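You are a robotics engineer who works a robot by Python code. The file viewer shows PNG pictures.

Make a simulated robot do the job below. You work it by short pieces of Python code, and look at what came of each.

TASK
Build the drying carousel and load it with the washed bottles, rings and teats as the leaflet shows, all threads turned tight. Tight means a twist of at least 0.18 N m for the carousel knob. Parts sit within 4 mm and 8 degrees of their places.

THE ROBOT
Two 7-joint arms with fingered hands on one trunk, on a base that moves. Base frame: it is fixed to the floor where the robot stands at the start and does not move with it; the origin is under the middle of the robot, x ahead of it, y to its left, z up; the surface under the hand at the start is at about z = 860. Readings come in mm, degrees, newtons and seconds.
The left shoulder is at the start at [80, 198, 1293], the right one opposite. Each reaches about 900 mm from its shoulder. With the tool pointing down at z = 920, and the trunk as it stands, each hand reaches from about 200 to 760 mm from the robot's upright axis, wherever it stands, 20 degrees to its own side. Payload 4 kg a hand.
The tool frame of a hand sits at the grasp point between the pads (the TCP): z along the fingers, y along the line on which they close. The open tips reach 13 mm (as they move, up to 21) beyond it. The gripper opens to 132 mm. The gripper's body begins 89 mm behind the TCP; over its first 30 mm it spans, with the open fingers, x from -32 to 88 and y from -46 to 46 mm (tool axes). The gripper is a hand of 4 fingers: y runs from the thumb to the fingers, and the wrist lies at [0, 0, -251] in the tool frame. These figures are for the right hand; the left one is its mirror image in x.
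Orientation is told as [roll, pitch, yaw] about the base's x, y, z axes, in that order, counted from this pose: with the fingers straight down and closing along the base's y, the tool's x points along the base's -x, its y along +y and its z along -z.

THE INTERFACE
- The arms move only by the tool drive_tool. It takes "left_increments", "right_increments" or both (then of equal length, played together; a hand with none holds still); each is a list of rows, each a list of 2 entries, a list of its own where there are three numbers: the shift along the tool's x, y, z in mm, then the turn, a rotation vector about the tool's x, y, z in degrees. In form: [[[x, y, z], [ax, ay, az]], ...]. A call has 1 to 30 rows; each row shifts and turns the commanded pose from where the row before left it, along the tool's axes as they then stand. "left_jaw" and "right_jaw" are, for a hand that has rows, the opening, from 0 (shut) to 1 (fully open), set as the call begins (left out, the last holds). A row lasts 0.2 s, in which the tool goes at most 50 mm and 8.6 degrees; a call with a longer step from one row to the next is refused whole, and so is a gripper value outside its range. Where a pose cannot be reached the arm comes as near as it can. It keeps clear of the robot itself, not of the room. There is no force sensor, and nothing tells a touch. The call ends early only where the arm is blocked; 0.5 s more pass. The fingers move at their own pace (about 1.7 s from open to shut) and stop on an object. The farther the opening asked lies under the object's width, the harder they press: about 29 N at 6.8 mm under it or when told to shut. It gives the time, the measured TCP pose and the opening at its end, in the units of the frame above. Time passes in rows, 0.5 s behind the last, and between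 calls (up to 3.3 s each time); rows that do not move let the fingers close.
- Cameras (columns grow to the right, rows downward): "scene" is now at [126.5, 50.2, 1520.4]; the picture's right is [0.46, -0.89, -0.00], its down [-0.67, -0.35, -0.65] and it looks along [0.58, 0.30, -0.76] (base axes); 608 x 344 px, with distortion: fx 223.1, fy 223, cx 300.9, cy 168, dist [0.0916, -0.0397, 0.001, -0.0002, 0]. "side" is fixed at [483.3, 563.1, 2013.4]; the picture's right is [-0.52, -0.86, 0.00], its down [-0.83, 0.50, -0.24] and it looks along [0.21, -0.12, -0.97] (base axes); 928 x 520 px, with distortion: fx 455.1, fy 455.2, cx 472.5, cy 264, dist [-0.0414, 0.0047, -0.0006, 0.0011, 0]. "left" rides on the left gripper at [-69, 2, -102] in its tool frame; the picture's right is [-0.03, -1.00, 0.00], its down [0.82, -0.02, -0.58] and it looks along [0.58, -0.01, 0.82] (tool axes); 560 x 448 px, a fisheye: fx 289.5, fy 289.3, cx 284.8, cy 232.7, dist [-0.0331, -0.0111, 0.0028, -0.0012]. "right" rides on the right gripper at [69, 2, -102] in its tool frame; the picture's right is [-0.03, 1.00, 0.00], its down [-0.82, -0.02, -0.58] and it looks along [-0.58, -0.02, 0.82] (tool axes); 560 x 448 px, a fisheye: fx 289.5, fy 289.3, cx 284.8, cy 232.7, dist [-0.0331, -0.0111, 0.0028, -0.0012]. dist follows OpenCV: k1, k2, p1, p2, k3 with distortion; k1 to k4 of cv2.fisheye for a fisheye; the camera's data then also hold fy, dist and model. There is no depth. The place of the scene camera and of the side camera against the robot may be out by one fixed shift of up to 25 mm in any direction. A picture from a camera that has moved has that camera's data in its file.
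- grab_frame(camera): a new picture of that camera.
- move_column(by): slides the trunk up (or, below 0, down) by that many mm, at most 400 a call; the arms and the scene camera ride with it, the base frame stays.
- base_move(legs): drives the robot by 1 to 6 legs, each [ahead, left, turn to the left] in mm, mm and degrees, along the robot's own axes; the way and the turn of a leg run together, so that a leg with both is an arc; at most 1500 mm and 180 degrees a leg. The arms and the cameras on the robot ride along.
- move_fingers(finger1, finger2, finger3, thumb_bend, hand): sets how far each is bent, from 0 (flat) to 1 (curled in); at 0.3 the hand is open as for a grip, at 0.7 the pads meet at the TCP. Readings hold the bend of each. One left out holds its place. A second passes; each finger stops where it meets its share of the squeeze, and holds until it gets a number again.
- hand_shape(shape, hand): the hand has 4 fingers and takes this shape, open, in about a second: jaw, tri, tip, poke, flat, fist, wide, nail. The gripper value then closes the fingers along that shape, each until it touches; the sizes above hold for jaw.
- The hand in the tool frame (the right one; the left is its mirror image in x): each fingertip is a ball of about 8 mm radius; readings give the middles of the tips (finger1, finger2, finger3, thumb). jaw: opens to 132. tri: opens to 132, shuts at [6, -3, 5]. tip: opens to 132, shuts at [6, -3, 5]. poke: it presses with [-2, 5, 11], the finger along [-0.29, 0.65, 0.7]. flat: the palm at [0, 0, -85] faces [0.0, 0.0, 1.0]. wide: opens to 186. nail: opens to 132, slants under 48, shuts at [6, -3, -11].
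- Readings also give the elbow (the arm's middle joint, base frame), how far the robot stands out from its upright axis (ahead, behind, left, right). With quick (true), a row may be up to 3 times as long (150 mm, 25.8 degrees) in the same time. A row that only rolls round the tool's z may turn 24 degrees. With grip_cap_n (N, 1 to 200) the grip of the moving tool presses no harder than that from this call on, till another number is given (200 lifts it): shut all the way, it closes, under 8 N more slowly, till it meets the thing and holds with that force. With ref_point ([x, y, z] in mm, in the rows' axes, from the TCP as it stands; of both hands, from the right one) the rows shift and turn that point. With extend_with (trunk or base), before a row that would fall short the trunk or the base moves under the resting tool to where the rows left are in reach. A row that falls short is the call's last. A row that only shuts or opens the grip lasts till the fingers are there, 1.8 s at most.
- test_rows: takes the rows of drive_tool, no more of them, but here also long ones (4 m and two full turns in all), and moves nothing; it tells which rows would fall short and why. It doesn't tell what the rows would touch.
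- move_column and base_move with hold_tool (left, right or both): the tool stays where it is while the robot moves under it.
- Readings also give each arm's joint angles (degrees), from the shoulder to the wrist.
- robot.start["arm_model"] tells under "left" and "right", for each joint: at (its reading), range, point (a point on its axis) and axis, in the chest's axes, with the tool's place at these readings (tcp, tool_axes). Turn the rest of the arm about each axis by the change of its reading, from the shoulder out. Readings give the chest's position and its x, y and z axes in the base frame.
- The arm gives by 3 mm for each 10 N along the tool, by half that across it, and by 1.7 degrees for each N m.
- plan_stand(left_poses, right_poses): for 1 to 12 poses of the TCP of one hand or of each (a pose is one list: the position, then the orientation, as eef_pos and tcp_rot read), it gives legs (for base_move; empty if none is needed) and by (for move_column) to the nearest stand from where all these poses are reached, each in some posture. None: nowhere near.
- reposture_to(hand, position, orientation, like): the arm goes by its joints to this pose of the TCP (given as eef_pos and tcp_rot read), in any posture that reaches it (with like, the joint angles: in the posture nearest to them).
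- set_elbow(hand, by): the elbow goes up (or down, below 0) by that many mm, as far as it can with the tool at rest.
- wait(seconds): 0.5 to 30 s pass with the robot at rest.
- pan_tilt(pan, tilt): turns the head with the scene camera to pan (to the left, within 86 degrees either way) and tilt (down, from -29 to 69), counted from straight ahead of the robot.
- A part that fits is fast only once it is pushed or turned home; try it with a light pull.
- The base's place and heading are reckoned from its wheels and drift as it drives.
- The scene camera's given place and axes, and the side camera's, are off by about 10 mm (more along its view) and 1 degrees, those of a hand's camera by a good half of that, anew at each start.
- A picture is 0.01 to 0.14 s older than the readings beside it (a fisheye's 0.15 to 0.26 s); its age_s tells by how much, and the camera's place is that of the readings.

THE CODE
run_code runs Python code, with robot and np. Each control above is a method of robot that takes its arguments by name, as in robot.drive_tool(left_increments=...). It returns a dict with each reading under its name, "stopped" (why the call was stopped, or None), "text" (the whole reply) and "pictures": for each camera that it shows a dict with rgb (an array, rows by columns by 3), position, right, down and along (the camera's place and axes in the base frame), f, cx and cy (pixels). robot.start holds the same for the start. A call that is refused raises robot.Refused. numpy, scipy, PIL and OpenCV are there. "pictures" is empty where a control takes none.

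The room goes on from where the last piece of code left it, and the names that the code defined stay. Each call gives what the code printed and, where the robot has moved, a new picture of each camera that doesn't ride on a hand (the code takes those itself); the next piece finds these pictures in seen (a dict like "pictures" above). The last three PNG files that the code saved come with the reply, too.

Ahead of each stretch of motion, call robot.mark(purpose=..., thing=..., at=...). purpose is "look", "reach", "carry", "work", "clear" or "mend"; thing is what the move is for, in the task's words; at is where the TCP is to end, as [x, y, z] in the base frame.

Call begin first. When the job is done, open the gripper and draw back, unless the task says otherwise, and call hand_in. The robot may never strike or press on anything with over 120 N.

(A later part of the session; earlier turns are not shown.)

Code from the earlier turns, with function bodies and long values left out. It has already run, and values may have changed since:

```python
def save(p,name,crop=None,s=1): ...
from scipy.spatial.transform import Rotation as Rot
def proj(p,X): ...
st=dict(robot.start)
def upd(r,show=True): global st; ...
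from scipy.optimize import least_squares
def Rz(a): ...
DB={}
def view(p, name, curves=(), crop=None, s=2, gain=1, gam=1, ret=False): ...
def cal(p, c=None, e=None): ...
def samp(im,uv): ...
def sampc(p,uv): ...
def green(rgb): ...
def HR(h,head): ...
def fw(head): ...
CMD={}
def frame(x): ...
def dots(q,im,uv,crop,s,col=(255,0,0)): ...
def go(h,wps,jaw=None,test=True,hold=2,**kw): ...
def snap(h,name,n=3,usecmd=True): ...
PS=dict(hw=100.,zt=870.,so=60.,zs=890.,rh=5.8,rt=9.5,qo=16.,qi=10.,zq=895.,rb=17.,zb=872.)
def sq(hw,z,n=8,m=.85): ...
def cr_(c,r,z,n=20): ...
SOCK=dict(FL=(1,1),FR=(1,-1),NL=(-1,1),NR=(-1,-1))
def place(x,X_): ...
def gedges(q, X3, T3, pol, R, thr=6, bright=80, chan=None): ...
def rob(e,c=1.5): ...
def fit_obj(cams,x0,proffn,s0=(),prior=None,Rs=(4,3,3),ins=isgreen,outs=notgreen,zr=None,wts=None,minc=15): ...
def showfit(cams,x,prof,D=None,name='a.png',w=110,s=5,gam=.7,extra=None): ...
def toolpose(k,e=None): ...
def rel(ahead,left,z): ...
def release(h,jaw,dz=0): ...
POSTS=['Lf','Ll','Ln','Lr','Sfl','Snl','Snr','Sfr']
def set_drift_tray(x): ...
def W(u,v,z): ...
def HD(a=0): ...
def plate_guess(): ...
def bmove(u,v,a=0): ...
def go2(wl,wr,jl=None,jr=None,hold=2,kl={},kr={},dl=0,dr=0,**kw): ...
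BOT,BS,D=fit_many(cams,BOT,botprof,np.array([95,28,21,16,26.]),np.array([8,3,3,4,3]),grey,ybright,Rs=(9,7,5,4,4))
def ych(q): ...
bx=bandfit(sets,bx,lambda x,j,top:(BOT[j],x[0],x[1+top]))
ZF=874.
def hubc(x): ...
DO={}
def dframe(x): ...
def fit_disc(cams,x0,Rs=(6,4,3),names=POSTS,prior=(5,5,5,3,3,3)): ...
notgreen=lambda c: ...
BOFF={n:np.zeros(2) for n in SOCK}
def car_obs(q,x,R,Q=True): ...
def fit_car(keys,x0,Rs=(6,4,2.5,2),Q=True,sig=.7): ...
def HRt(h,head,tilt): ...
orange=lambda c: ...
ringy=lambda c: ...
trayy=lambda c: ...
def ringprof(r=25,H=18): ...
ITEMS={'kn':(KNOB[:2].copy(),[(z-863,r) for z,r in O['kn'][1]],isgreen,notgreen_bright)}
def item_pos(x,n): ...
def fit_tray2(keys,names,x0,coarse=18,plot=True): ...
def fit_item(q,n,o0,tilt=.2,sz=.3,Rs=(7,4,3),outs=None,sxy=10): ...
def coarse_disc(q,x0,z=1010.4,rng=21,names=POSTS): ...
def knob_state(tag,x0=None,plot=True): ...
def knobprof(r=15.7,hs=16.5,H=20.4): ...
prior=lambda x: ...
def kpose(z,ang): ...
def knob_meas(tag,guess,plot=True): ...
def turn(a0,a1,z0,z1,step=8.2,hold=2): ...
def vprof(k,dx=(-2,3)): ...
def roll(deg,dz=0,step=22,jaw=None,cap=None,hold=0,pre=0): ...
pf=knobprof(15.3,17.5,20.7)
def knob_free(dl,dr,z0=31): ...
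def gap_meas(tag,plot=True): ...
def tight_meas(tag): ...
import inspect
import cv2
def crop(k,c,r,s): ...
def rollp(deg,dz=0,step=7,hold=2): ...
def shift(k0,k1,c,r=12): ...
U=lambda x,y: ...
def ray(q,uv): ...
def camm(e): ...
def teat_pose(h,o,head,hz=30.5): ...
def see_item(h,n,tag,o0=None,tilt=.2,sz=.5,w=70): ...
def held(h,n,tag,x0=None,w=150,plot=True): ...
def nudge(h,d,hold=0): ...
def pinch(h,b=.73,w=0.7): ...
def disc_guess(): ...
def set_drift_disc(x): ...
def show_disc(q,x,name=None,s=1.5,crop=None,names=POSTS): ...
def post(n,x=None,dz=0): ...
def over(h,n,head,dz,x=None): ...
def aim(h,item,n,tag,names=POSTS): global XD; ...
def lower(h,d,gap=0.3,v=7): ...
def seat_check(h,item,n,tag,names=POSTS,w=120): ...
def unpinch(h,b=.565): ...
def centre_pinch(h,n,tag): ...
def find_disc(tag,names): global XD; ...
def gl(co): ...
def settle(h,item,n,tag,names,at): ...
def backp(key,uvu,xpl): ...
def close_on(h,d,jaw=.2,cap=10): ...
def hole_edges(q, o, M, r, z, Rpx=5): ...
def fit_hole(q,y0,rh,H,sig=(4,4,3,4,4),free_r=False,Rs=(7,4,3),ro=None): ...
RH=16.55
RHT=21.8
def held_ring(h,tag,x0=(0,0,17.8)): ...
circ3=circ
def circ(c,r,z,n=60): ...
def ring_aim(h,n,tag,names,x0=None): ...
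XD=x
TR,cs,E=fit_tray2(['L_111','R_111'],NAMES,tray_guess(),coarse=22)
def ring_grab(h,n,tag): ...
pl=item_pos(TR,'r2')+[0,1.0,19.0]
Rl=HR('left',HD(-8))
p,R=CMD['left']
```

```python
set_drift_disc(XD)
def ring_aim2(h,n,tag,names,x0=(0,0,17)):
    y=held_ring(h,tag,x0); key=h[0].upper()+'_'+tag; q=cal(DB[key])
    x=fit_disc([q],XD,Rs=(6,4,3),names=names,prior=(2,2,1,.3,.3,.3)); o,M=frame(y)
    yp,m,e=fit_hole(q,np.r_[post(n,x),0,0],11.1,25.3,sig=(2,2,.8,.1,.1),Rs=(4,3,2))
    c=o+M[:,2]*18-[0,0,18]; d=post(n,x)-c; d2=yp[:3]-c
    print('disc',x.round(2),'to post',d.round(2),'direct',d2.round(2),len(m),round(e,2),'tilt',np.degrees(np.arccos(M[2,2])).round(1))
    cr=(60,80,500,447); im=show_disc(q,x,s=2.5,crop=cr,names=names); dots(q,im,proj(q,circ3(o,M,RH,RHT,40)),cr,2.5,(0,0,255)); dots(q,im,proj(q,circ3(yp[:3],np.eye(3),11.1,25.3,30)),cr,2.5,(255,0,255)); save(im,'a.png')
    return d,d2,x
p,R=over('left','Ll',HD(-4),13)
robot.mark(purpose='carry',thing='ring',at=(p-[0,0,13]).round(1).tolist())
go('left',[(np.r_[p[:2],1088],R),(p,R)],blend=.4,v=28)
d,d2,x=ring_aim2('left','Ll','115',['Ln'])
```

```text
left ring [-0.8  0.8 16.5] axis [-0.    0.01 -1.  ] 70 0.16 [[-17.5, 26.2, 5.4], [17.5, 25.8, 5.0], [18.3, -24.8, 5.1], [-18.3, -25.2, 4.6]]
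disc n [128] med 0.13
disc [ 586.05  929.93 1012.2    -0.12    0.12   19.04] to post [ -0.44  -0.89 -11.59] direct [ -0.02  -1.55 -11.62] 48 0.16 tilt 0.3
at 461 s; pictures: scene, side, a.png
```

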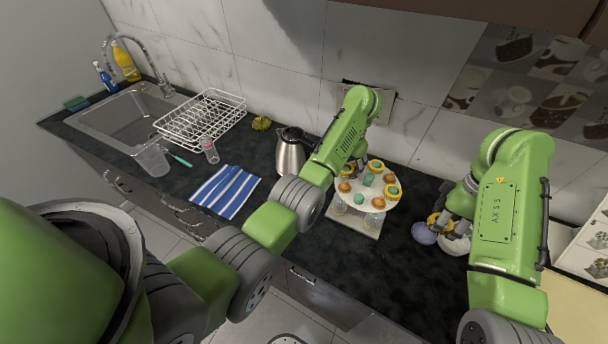

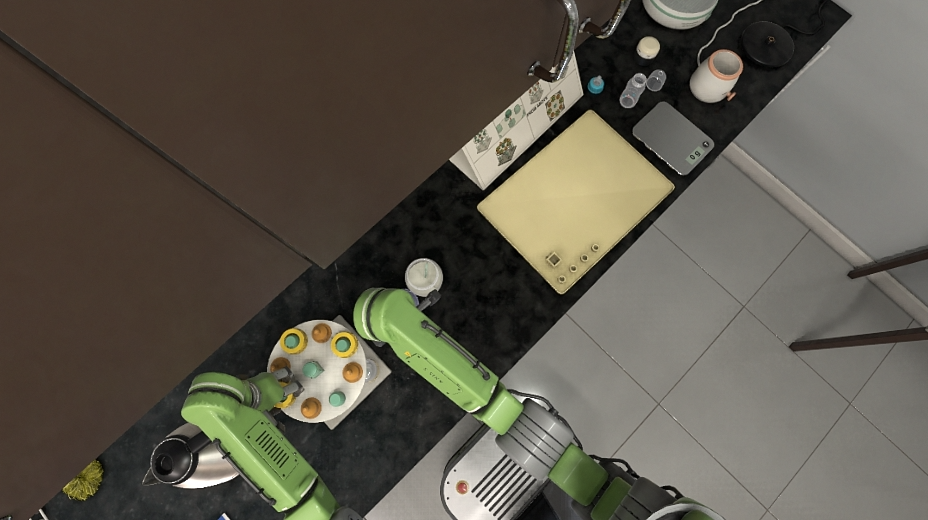

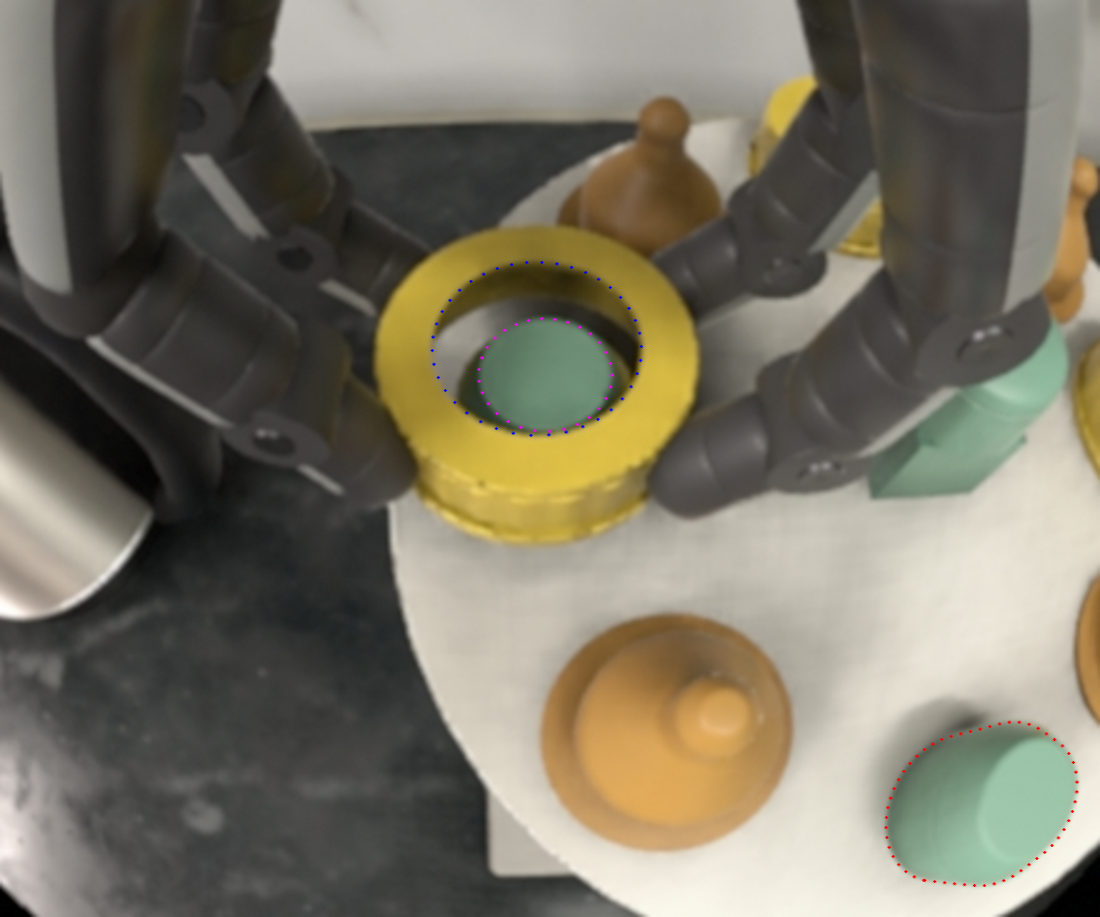

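```python
XD=x
lower('left',d2,gap=0,v=6)
d,d2,x=ring_aim2('left','Ll','116',['Ln'])
if abs(d[2])<2.2 and np.hypot(*d[:2])<2.5:
    robot.mark(purpose='clear',thing='ring',at=W(730,860,1095).round(0).tolist())
    release('left',.42); d,d2,x=ring_aim2('left','Ll','117',['Ln'])
```

```text
left ring [-0.9  0.9 16.5] axis [-0.  0. -1.] 72 0.12 [[-17.5, 26.2, 5.4], [17.5, 25.8, 5.0], [18.3, -24.8, 5.1], [-18.3, -25.2, 4.6]]
disc n [138] med 0.15
disc [ 586.06  930.61 1011.29   -0.14    0.14   19.06] to post [ 0.13  1.55 -0.69] direct [-0.11  0.69  0.32] 58 0.23 tilt 0.2
left ring [-2.4  0.6 17.6] axis [ 0.05  0.01 -1.  ] 65 0.17 [[-18.0, 35.2, 5.5], [18.0, 34.3, 4.4], [18.3, -34.2, 4.9], [-18.2, -34.6, 5.3]]
disc n [136] med 0.16
disc [ 586.25  930.53 1011.43   -0.13    0.12   19.06] to post [0.95 1.51 0.48] direct [0.92 0.7  1.03] 57 0.21 tilt 3.0
at 463 s; pictures: scene, side, a.png
```

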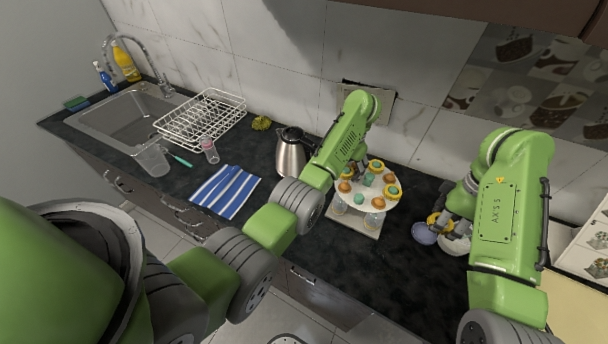

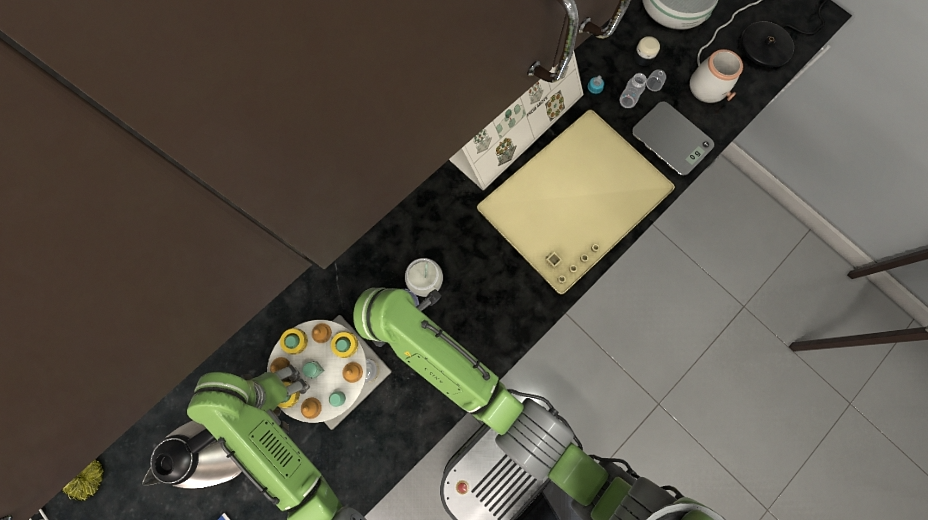

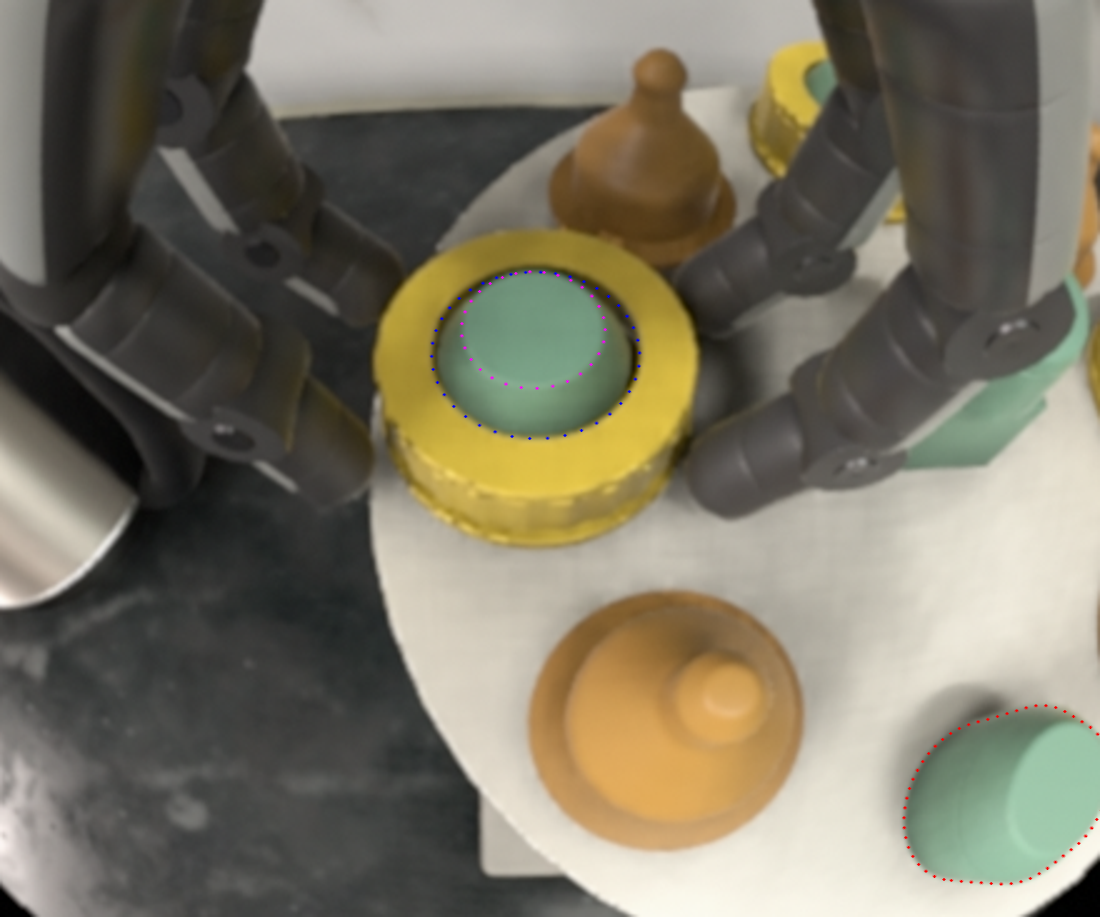

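```python
XD=x; p,R=CMD['left']; pr,Rr=over('right','Ln',HD(86),13)
robot.mark(purpose='carry',thing='ring',at=(pr-[0,0,13]).round(1).tolist())
go2([(p+[0,0,58],R),(W(728,868,1090),HR('left',HD(-45)))],[(np.r_[pr[:2],1090],Rr),(pr,Rr)],kl=dict(blend=.3,v=35),kr=dict(blend=.4,v=33),dr=4)
XD[2]=1010.8
def ring_aim3(h,n,tag,x0):
    y=held_ring(h,tag,x0); q=cal(DB[h[0].upper()+'_'+tag]); o,M=frame(y)
    yp,m,e=fit_hole(q,np.r_[post(n),0,0],11.1,25.3,sig=(3,3,.6,.1,.1),Rs=(6,4,3,2))
    c=o+M[:,2]*18-[0,0,18]; d2=yp[:3]-c
    print('to post',(post(n)-c).round(2),'direct',d2.round(2),len(m),round(e,2),'tilt',np.degrees(np.arccos(M[2,2])).round(1))
    cr=(60,80,500,447); im=view(q,'',(),cr,2.5,gam=.8,ret=True); dots(q,im,proj(q,circ3(o,M,RH,RHT,40)),cr,2.5,(0,0,255)); dots(q,im,proj(q,circ3(yp[:3],np.eye(3),11.1,25.3,30)),cr,2.5,(255,0,255)); save(im,'a.png')
    return d2
d2=ring_aim3('right','Ln','118',(0,0,19))
```

```text
right ring [ 0.9  0.6 19.2] axis [ 0.01 -0.   -1.  ] 70 0.24 [[18.6, 26.2, 5.4], [-18.4, 25.9, 5.1], [-18.1, -26.4, 5.3], [20.2, -25.3, 4.3]]
to post [  0.36  -1.06 -13.39] direct [  0.24  -2.35 -13.32] 33 0.11 tilt 0.2
at 468 s; pictures: scene, side, a.png
```

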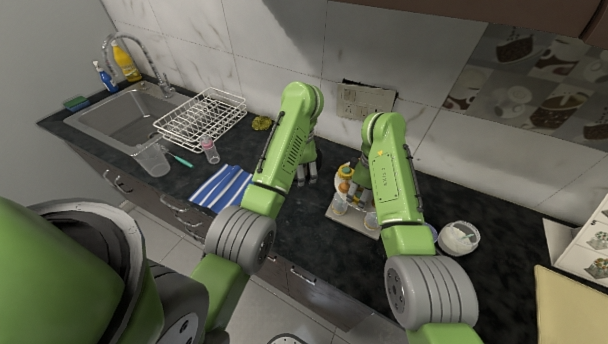

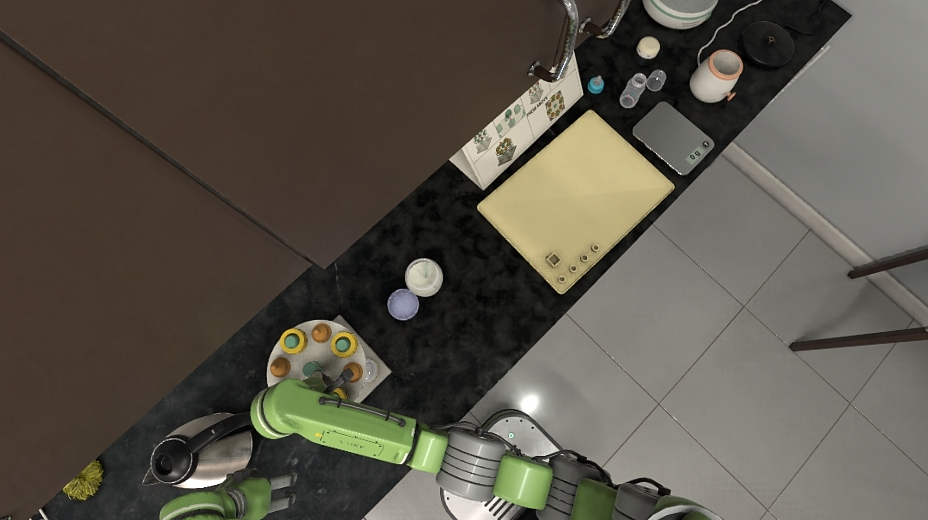

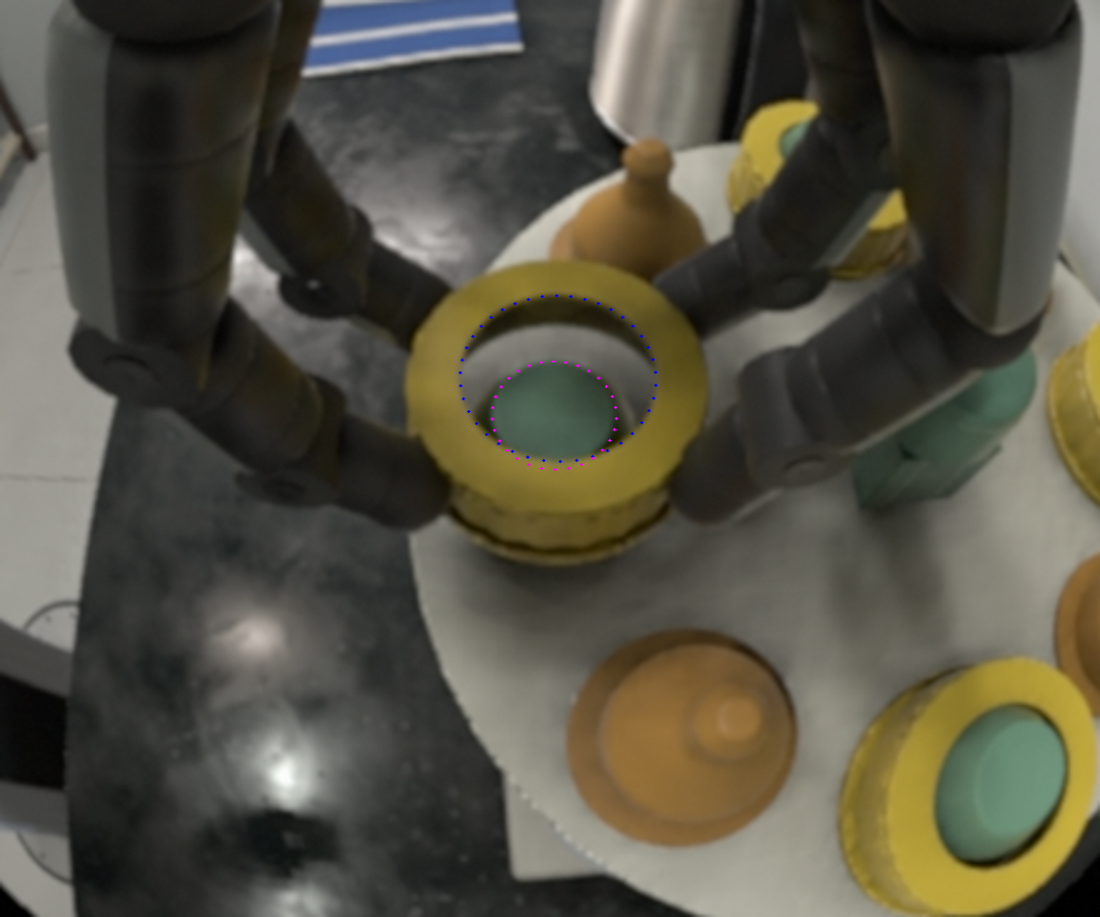

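```python
lower('right',np.array([.3,-1.7,-13.4]),gap=0,v=6)
d2=ring_aim3('right','Ln','119',(0,0,19))
if abs(d2[2])<2.2 and np.hypot(*d2[:2])<2.5:
    robot.mark(purpose='clear',thing='ring',at=W(690,480,1075).round(0).tolist())
    release('right',.42); d2=ring_aim3('right','Ln','120',(0,0,19))
```

```text
right ring [ 0.9  0.4 19. ] axis [-0.    0.01 -1.  ] 72 0.1 [[18.6, 26.2, 5.4], [-18.4, 25.9, 5.1], [-18.1, -26.4, 5.3], [20.2, -25.3, 4.3]]
to post [-0.47  0.63 -0.2 ] direct [-0.78  0.11 -0.9 ] 67 0.13 tilt 0.8
right ring [ 1.5  0.6 20.3] axis [-0.01  0.   -1.  ] 72 0.12 [[18.1, 35.0, 5.3], [-18.4, 34.8, 5.2], [-17.8, -34.6, 5.0], [19.3, -34.8, 5.0]]
to post [-0.6   1.15  1.06] direct [-0.89  0.72  0.1 ] 61 0.15 tilt 0.5
at 470 s; pictures: scene, side, a.png
```

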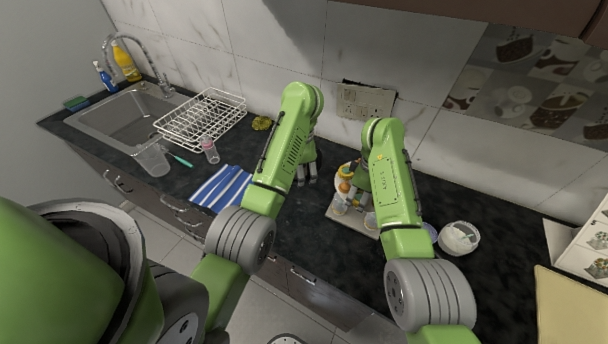

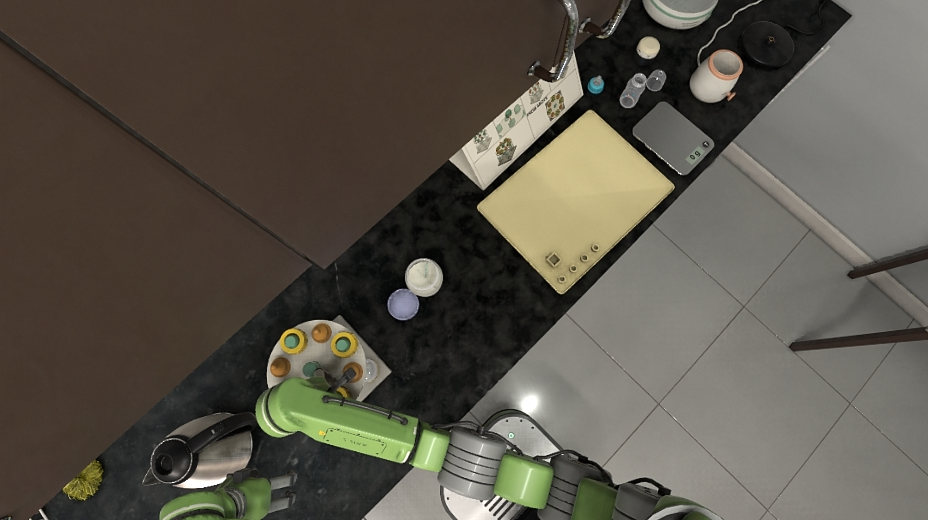

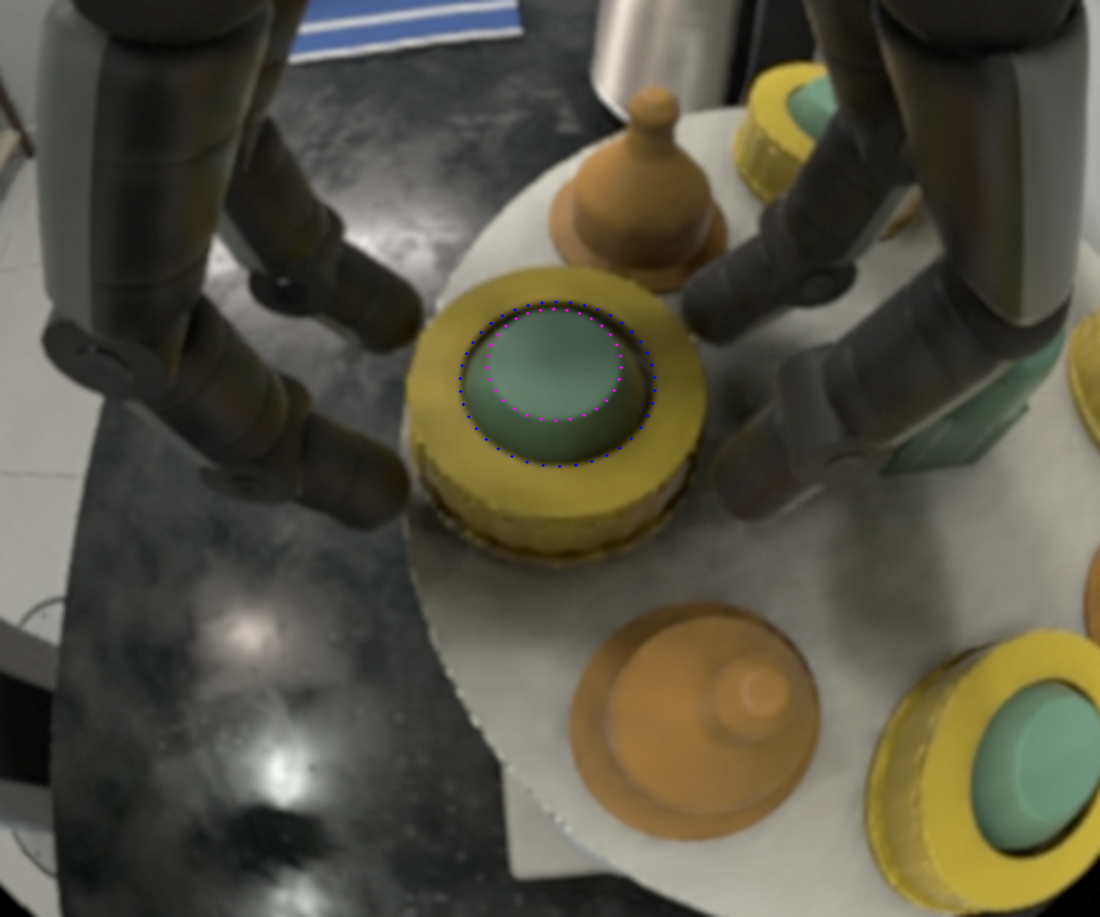

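```python
p,R=CMD['right']
robot.mark(purpose='clear',thing='drying carousel',at=W(700,510,1050).round(0).tolist())
go('right',[(p+[0,0,50],R)],v=30,hold=0)
go2([(W(680,830,1050),HRt('left',HD(-42),28))],[(p+[0,0,52]+Rz(HD())@[-30,-45,0],HRt('right',HD(76),7)),(W(700,510,1050),HRt('right',HD(50),28))],jl=1,jr=1,kr=dict(blend=.6),hold=3)
ql=snap('left','L_121',n=6); qr=snap('right','R_121',n=6)
save(np.hstack([view(ql,'',crop=(130,60,430,400),s=3,gam=.75,ret=True),view(qr,'',crop=(130,60,430,400),s=3,gam=.75,ret=True)]),'a.png')
print(BS,BOFF,SOCK,PS,ZF)
```

```text
[96.67 27.7  20.   17.14 25.41] {'FL': array([ 1.71, -0.09]), 'FR': array([ 1.42, -1.09]), 'NL': array([0.76, 0.51]), 'NR': array([-0.1 , -1.79])} {'FL': (1, 1), 'FR': (1, -1), 'NL': (-1, 1), 'NR': (-1, -1)} {'hw': 100.7291674008921, 'zt': 871.1151677489678, 'so': 59.97807562141578, 'zs': 889.863835708938, 'rh': 5.789798074199957, 'rt': 9.5, 'qo': 16.239824758160204, 'qi': 10.075597095195889, 'zq': 895.9081533575417, 'rb': 17.0, 'zb': 872.0} 874.0
at 474 s; pictures: scene, side, a.png
```

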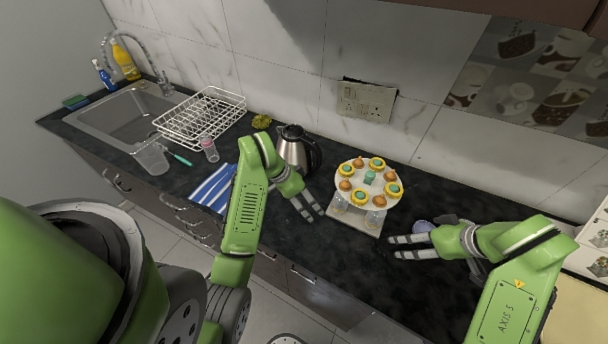

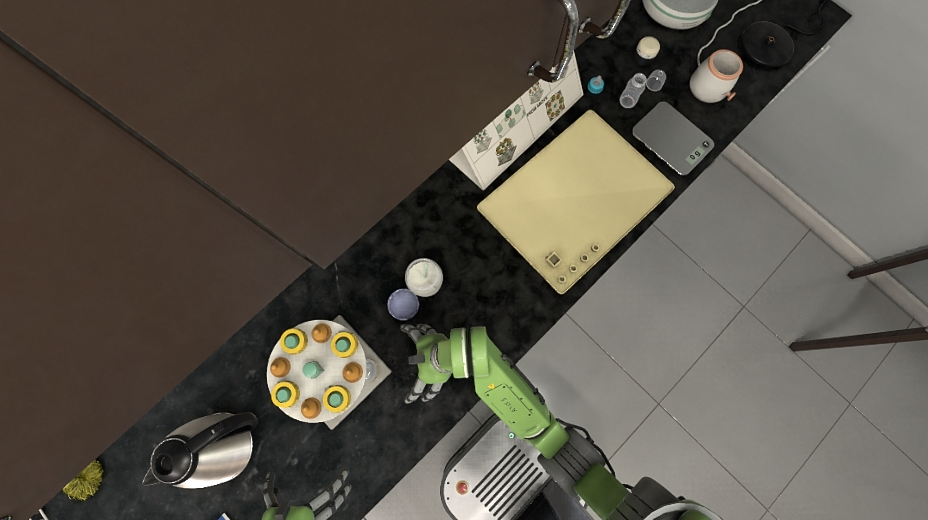

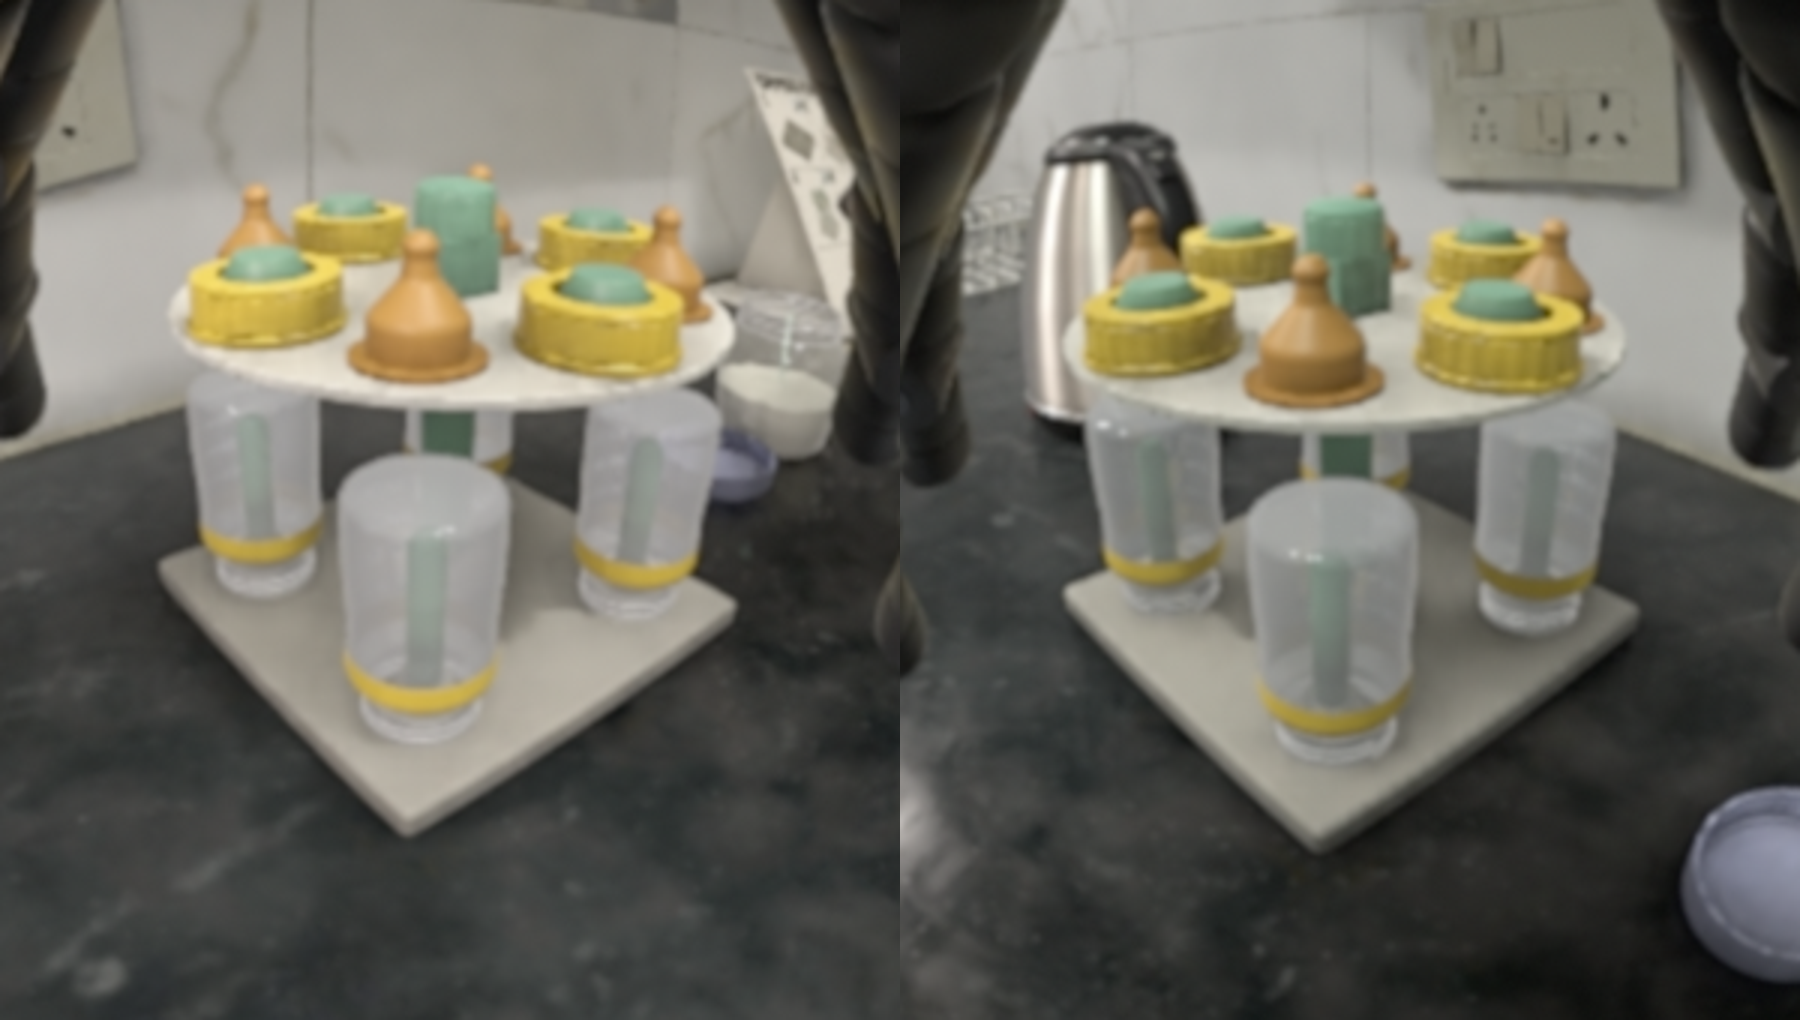

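```python
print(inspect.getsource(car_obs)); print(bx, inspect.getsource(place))
Pp,cs_,E_,D_=fit_car(['L_121','R_121'],plate_guess())
ims=[]
for k_ in ('L_40','L_49','L_57','L_68','L_76'):
    qq=cal(DB[k_]); im=view(qq,'',crop=(255,212,295,252),s=9,gam=1,ret=True).astype(float); ims.append(np.clip((im-30)*2.6,0,255))
ims2=[np.clip((view(cal(DB[k_]),'',crop=c_,s=9,gam=1,ret=True).astype(float)-30)*2.6,0,255) for k_,c_ in (('L_121',(260,185,300,225)),('R_121',(260,190,300,230)))]
save(np.vstack([np.hstack(ims),np.hstack(ims2+[np.zeros_like(ims[0])]*3)]),'a.png')
```

```text
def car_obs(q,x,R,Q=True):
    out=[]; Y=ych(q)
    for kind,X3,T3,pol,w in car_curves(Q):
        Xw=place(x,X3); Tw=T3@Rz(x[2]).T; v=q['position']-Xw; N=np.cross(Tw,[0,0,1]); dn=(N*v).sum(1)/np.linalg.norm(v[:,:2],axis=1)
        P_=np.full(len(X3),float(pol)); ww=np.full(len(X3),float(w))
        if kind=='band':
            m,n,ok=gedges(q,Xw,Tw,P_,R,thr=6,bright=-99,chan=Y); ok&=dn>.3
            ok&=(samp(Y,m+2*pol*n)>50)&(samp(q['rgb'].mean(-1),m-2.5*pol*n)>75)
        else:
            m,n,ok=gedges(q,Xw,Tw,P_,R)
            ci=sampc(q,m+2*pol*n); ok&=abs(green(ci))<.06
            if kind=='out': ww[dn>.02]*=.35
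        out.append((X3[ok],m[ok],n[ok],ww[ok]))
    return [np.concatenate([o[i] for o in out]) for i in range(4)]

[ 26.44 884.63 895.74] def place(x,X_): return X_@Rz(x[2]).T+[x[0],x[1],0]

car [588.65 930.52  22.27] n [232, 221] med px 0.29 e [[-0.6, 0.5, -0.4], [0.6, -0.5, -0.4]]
at 474 s; pictures: a.png
```

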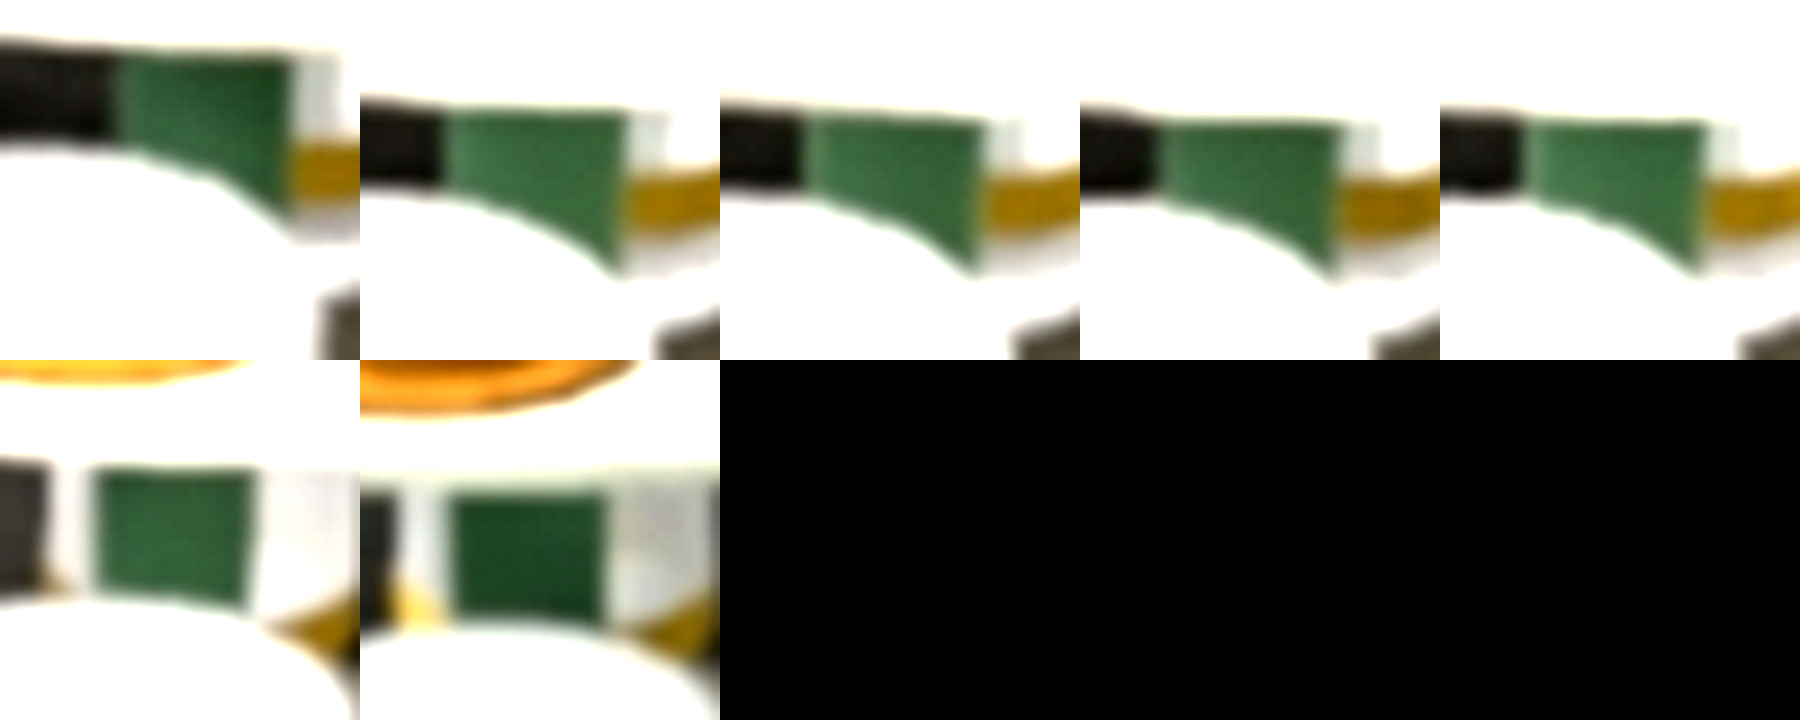

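```python
keys=['L_121','R_121']; BN=list(SOCK)
def full_curves(xb):
    L=[]; X3,T3=sq(100.4,871.8,24,.96); L.append(('out',X3,T3,-1,.6,-1))
    for i,n in enumerate(BN):
        c=np.array(SOCK[n])*60.
        for top in(0,1): L.append(('band',*cr_(c,bx[0],bx[1+top]+11,70),1 if top else -1,.5,i))
    return L
def obs2(q,x,xb,R):
    out=[]; Y=ych(q)
    for kind,X3,T3,pol,w,i in full_curves(xb):
        Xs=X3+(np.r_[xb[i],0] if i>=0 else 0); Xw=place(x,Xs); Tw=T3@Rz(x[2]).T; v=q['position']-Xw; N=np.cross(Tw,[0,0,1]); dn=(N*v).sum(1)/np.linalg.norm(v[:,:2],axis=1)
        P_=np.full(len(X3),float(pol)); ww=np.full(len(X3),float(w))
        if kind=='band':
            m,n,ok=gedges(q,Xw,Tw,P_,R,thr=6,bright=-99,chan=Y); ok&=dn>.15
            ok&=(samp(Y,m+2*pol*n)>50)&(samp(q['rgb'].mean(-1),m-2.5*pol*n)>75)
        else:
            m,n,ok=gedges(q,Xw,Tw,P_,R); ci=sampc(q,m+2*pol*n); ok&=abs(green(ci))<.06
        out.append((X3[ok],m[ok],n[ok],ww[ok],i))
    return out
z_=np.r_[Pp,np.ravel([BOFF[n] for n in BN]),np.zeros(12),0]
cam_=lambda z,i:cal(DB[keys[i]],None,z[11+6*i:17+6*i])
for R_ in (3,2.5,2):
    DD=[obs2(cam_(z_,i),z_,z_[3:11].reshape(4,2),R_) for i in range(2)]
    def f_(z):
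        r=[]
        for i in range(2):
            q=cam_(z,i)
            for X3,m,n,w,j in DD[i]:
                if len(m): r.append(rob(((proj(q,place(z,X3+(np.r_[z[3+2*j:5+2*j],z[23]] if j>=0 else 0)))-m)*n).sum(1)/.4)*w*.6)
        return np.concatenate(r+[(z[11:23].reshape(-1,6)/[.7,.7,.7,.12,.12,.12]).ravel(),z[3:11]/3,[z[23]/.5]])
    z_=least_squares(f_,z_,max_nfev=20).x
print('plate',z_[:3].round(2),'band dz',z_[23].round(2),{n:z_[3+2*i:5+2*i].round(1).tolist() for i,n in enumerate(BN)},[[len(o[1]) for o in D] for D in DD])
cs_=[cam_(z_,i) for i in range(2)]
XDf=np.r_[z_[:2],1010.7,0,0,19.06]; res={}
rp=[(0,27.3),(2,27.3),(2.01,26.2),(20.8,25.9),(21.8,25.2)]
for n in POSTS:
    it_='t1' if n[0]=='S' else 'r1'; o0=post(n,XDf)
    y,D=fit_obj(cs_,np.r_[o0,0,0],lambda:(ITEMS[it_][1] if n[0]=='S' else rp),(),lambda y:np.r_[(y[:3]-o0)/[4,4,2],y[3:5]/3],Rs=(4,3),ins=ITEMS[it_][2],outs=lambda c:~ITEMS[it_][2](c))
    loc=Rz(-z_[2])@(y[:3]-np.r_[z_[:2],0]); res[n]=loc
    print(n,'vs disc',(y[:3]-o0).round(1),'tilt',y[3:5].round(1),[len(d[3]) for d in D],'vs plate',(loc[:2]-DO[n][0]).round(1),'angle',round((np.degrees(np.arctan2(loc[1],loc[0])-np.arctan2(DO[n][0][1],DO[n][0][0]))+180)%360-180,1))
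```

```text
plate [588.21 931.24  22.44] band dz 0.29 {'FL': [-0.7, -0.7], 'FR': [0.1, -1.1], 'NL': [0.9, 0.2], 'NR': [-0.7, -2.2]} [[54, 30, 29, 2, 7, 29, 29, 29, 29], [54, 3, 12, 26, 26, 30, 28, 25, 28]]
Lf vs disc [-0.2 -2.5 -2. ] tilt [1.1 2.6] [49, 28] vs plate [-1.3 -6.9] angle -5.0
Ll vs disc [-1.3 -0.9 -1.1] tilt [-0.5  2.8] [72, 45] vs plate [ 3.2 -0.5] angle -2.3
Ln vs disc [-0.6  0.3 -0.8] tilt [ 0.  -0.4] [81, 72] vs plate [-0.3  5.2] angle -3.7
Lr vs disc [ 0.5 -3.  -1.6] tilt [-3.2  1.1] [26, 78] vs plate [-5.4 -2.8] angle -3.8
Sfl vs disc [-0.8 -0.4 -0. ] tilt [0.7 2.7] [34, 11] vs plate [ 2.3 -3.5] angle -3.0
Snl vs disc [-1.1 -0.8 -0.2] tilt [ 0.3 -0.6] [113, 27] vs plate [2.1 2.9] angle -2.5
Snr vs disc [-0.5 -2.2 -0.3] tilt [-0.3 -0.6] [55, 109] vs plate [-4.5  1.6] angle -3.0
Sfr vs disc [-0.5 -1.7 -0.6] tilt [1.4 0.3] [12, 47] vs plate [-4.6 -4.6] angle -4.6
at 474 s; pictures: none, as the robot has not moved
```

```python
def spring(k0,k1,show=False):
    q=cal(DB[k0]); tp,tR=toolpose(k0); A=np.clip(DB[k0]['rgb'].mean(2),0,255).astype(np.float32)
    # background only: counter, wall and things on it, away from the disc and the hand
    g=cv2.goodFeaturesToTrack(np.sqrt(A)*10,260,.01,9); Xs=[];Ms=[];Us=[]
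    b=DB[k0]['base']; ctr=tp+tR@np.array([-18,0,0]); nrm=fw(b[2])
    for c in g.reshape(-1,2).astype(int):
        if not(12<c[0]<547 and 12<c[1]<365) or np.hypot(c[0]-285,c[1]-233)>268: continue
        d=ray(q,c); dt=tR.T@d; ot=tR.T@(q['position']-tp)
        hit=False
        for xp in(30,18,5,-8,-18,-30):
            if dt[0]*(xp-ot[0])>0:
                P3=ot+dt*(xp-ot[0])/dt[0]
                if abs(P3[1])<95 and -140<P3[2]<22: hit=True
        if hit: continue
        if d[2]<-.05:
            if any(np.linalg.norm((q['position']+d*(zz-q['position'][2])/d[2]-ctr)[:2])<rr for zz,rr in((1014,125),(1040,120),(874,155))): continue
            t=(860-q['position'][2])/d[2]
        else: t=600
        if d@nrm>.05: t=min(t,((ctr-q['position'])@nrm+335)/(d@nrm))
        s=shift(k0,k1,c,9)
        if np.isfinite(s).all() and np.linalg.norm(s)<9: Xs.append(q['position']+min(t,900)*d); Ms.append(c+s); Us.append(c)
    Xs=np.array(Xs);Ms=np.array(Ms)
    def cm(e):
        Rr=Rot.from_rotvec(e[3:],degrees=True).as_matrix(); g=dict(q); g['position']=tp+e[:3]+Rr@(q['position']-tp)
        for a in('right','down','along'): g[a]=Rr@q[a]
        return g
    so=least_squares(lambda e:(proj(cm(e),Xs)-Ms).ravel(),np.zeros(6),loss='soft_l1',f_scale=.15)
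    so=least_squares(lambda e:(proj(cm(e),Xs)-Ms).ravel(),so.x,loss='cauchy',f_scale=.15)
    print(k0,k1,'n',len(Xs),'move',so.x.round(2),'med',np.median(abs(so.fun)).round(2),'N m',round(-so.x[5]/1.7,3)); return so.x
for a_,b_ in (('R_75b','R_76b'),('R_75','R_75b'),('R_75','R_76'),('R_71','R_72'),('R_72','R_74'),('R_71','R_74'),('R_62','R_66'),('R_67','R_68')): spring(a_,b_)
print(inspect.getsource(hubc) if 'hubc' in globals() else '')
for t_ in('69','70','71','74','75'):
    qq=cal(DB['R_'+t_]); xx_=fit_disc([qq],np.r_[623,905,1010.8,0,0,15.5],Rs=(8,5,3),prior=(5,5,5,.3,.3,3)); o_,M_=dframe(xx_); tp_,tR_=toolpose('R_'+t_)
    print(t_,[(M_.T@(tp_+tR_@DB['R_'+t_]['tips'][i]-o_)).round(1).tolist() for i in(1,2)])
```

```text
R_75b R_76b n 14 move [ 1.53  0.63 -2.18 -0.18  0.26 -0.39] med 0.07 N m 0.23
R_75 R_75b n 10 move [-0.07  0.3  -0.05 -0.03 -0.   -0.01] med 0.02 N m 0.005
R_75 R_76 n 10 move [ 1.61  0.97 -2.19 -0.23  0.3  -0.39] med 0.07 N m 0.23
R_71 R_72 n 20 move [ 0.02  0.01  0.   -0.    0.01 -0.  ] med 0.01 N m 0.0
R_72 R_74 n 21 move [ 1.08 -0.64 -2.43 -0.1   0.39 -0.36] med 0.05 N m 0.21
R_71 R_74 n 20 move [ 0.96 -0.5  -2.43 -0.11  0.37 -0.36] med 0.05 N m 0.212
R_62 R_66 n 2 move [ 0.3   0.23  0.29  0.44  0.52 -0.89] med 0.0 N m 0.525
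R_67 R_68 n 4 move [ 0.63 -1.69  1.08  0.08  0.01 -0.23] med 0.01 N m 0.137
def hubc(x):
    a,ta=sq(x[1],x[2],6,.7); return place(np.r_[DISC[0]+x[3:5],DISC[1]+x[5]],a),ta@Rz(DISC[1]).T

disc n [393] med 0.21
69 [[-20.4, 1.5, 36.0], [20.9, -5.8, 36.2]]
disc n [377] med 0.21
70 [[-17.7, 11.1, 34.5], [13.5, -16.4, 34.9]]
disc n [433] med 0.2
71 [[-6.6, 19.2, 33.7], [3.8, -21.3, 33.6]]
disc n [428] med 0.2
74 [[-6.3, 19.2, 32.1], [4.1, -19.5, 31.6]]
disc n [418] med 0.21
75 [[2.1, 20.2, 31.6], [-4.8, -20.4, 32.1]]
at 474 s; pictures: none, as the robot has not moved
```

```python
KX=np.array([587.0,930.2,1010.8]); Rk=HR('right',HD(41)); pk=KX+[0,0,45.0]-Rk@np.array([-18.2,0,0])
robot.mark(purpose='mend',thing='carousel knob',at=pk.round(1).tolist())
go('right',[(W(745,565,1094),HRt('right',HD(46),12)),(np.r_[pk[:2],1094],Rk),(pk,Rk)],jaw=.34,blend=.45,v=33,hold=3,grip_cap_n=30)
def knob_in_tool(tag):
    q=snap('right','R_'+tag); tp,tR=toolpose('R_'+tag); o0=KX+[0,0,28.1]
    y,D=fit_obj([q],np.r_[o0,0,0],lambda:pf,(),lambda y:np.r_[(y[:3]-o0)/[4,4,.7],y[3:5]/.3],Rs=(7,4,3),outs=notgreen,zr=(4,30))
    it=tR.T@(y[:3]-tp); print('knob',y.round(2),'in tool',it.round(1),len(D[0][3]),st['right_fingertips']); showfit([q],y,pf,D,w=200,s=4); return it
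it=knob_in_tool('122'); snap('left','L_122',n=5)
```

```text
knob [ 586.44  928.97 1039.03    0.06   -0.04] in tool [-16.3  -0.8  16.3] 82 [[17.8, 30.3, 5.7], [-17.9, 29.8, 5.5], [-18.3, -30.6, 5.9], [17.9, -31.6, 4.4]]
at 476 s; pictures: scene, side, a.png
```

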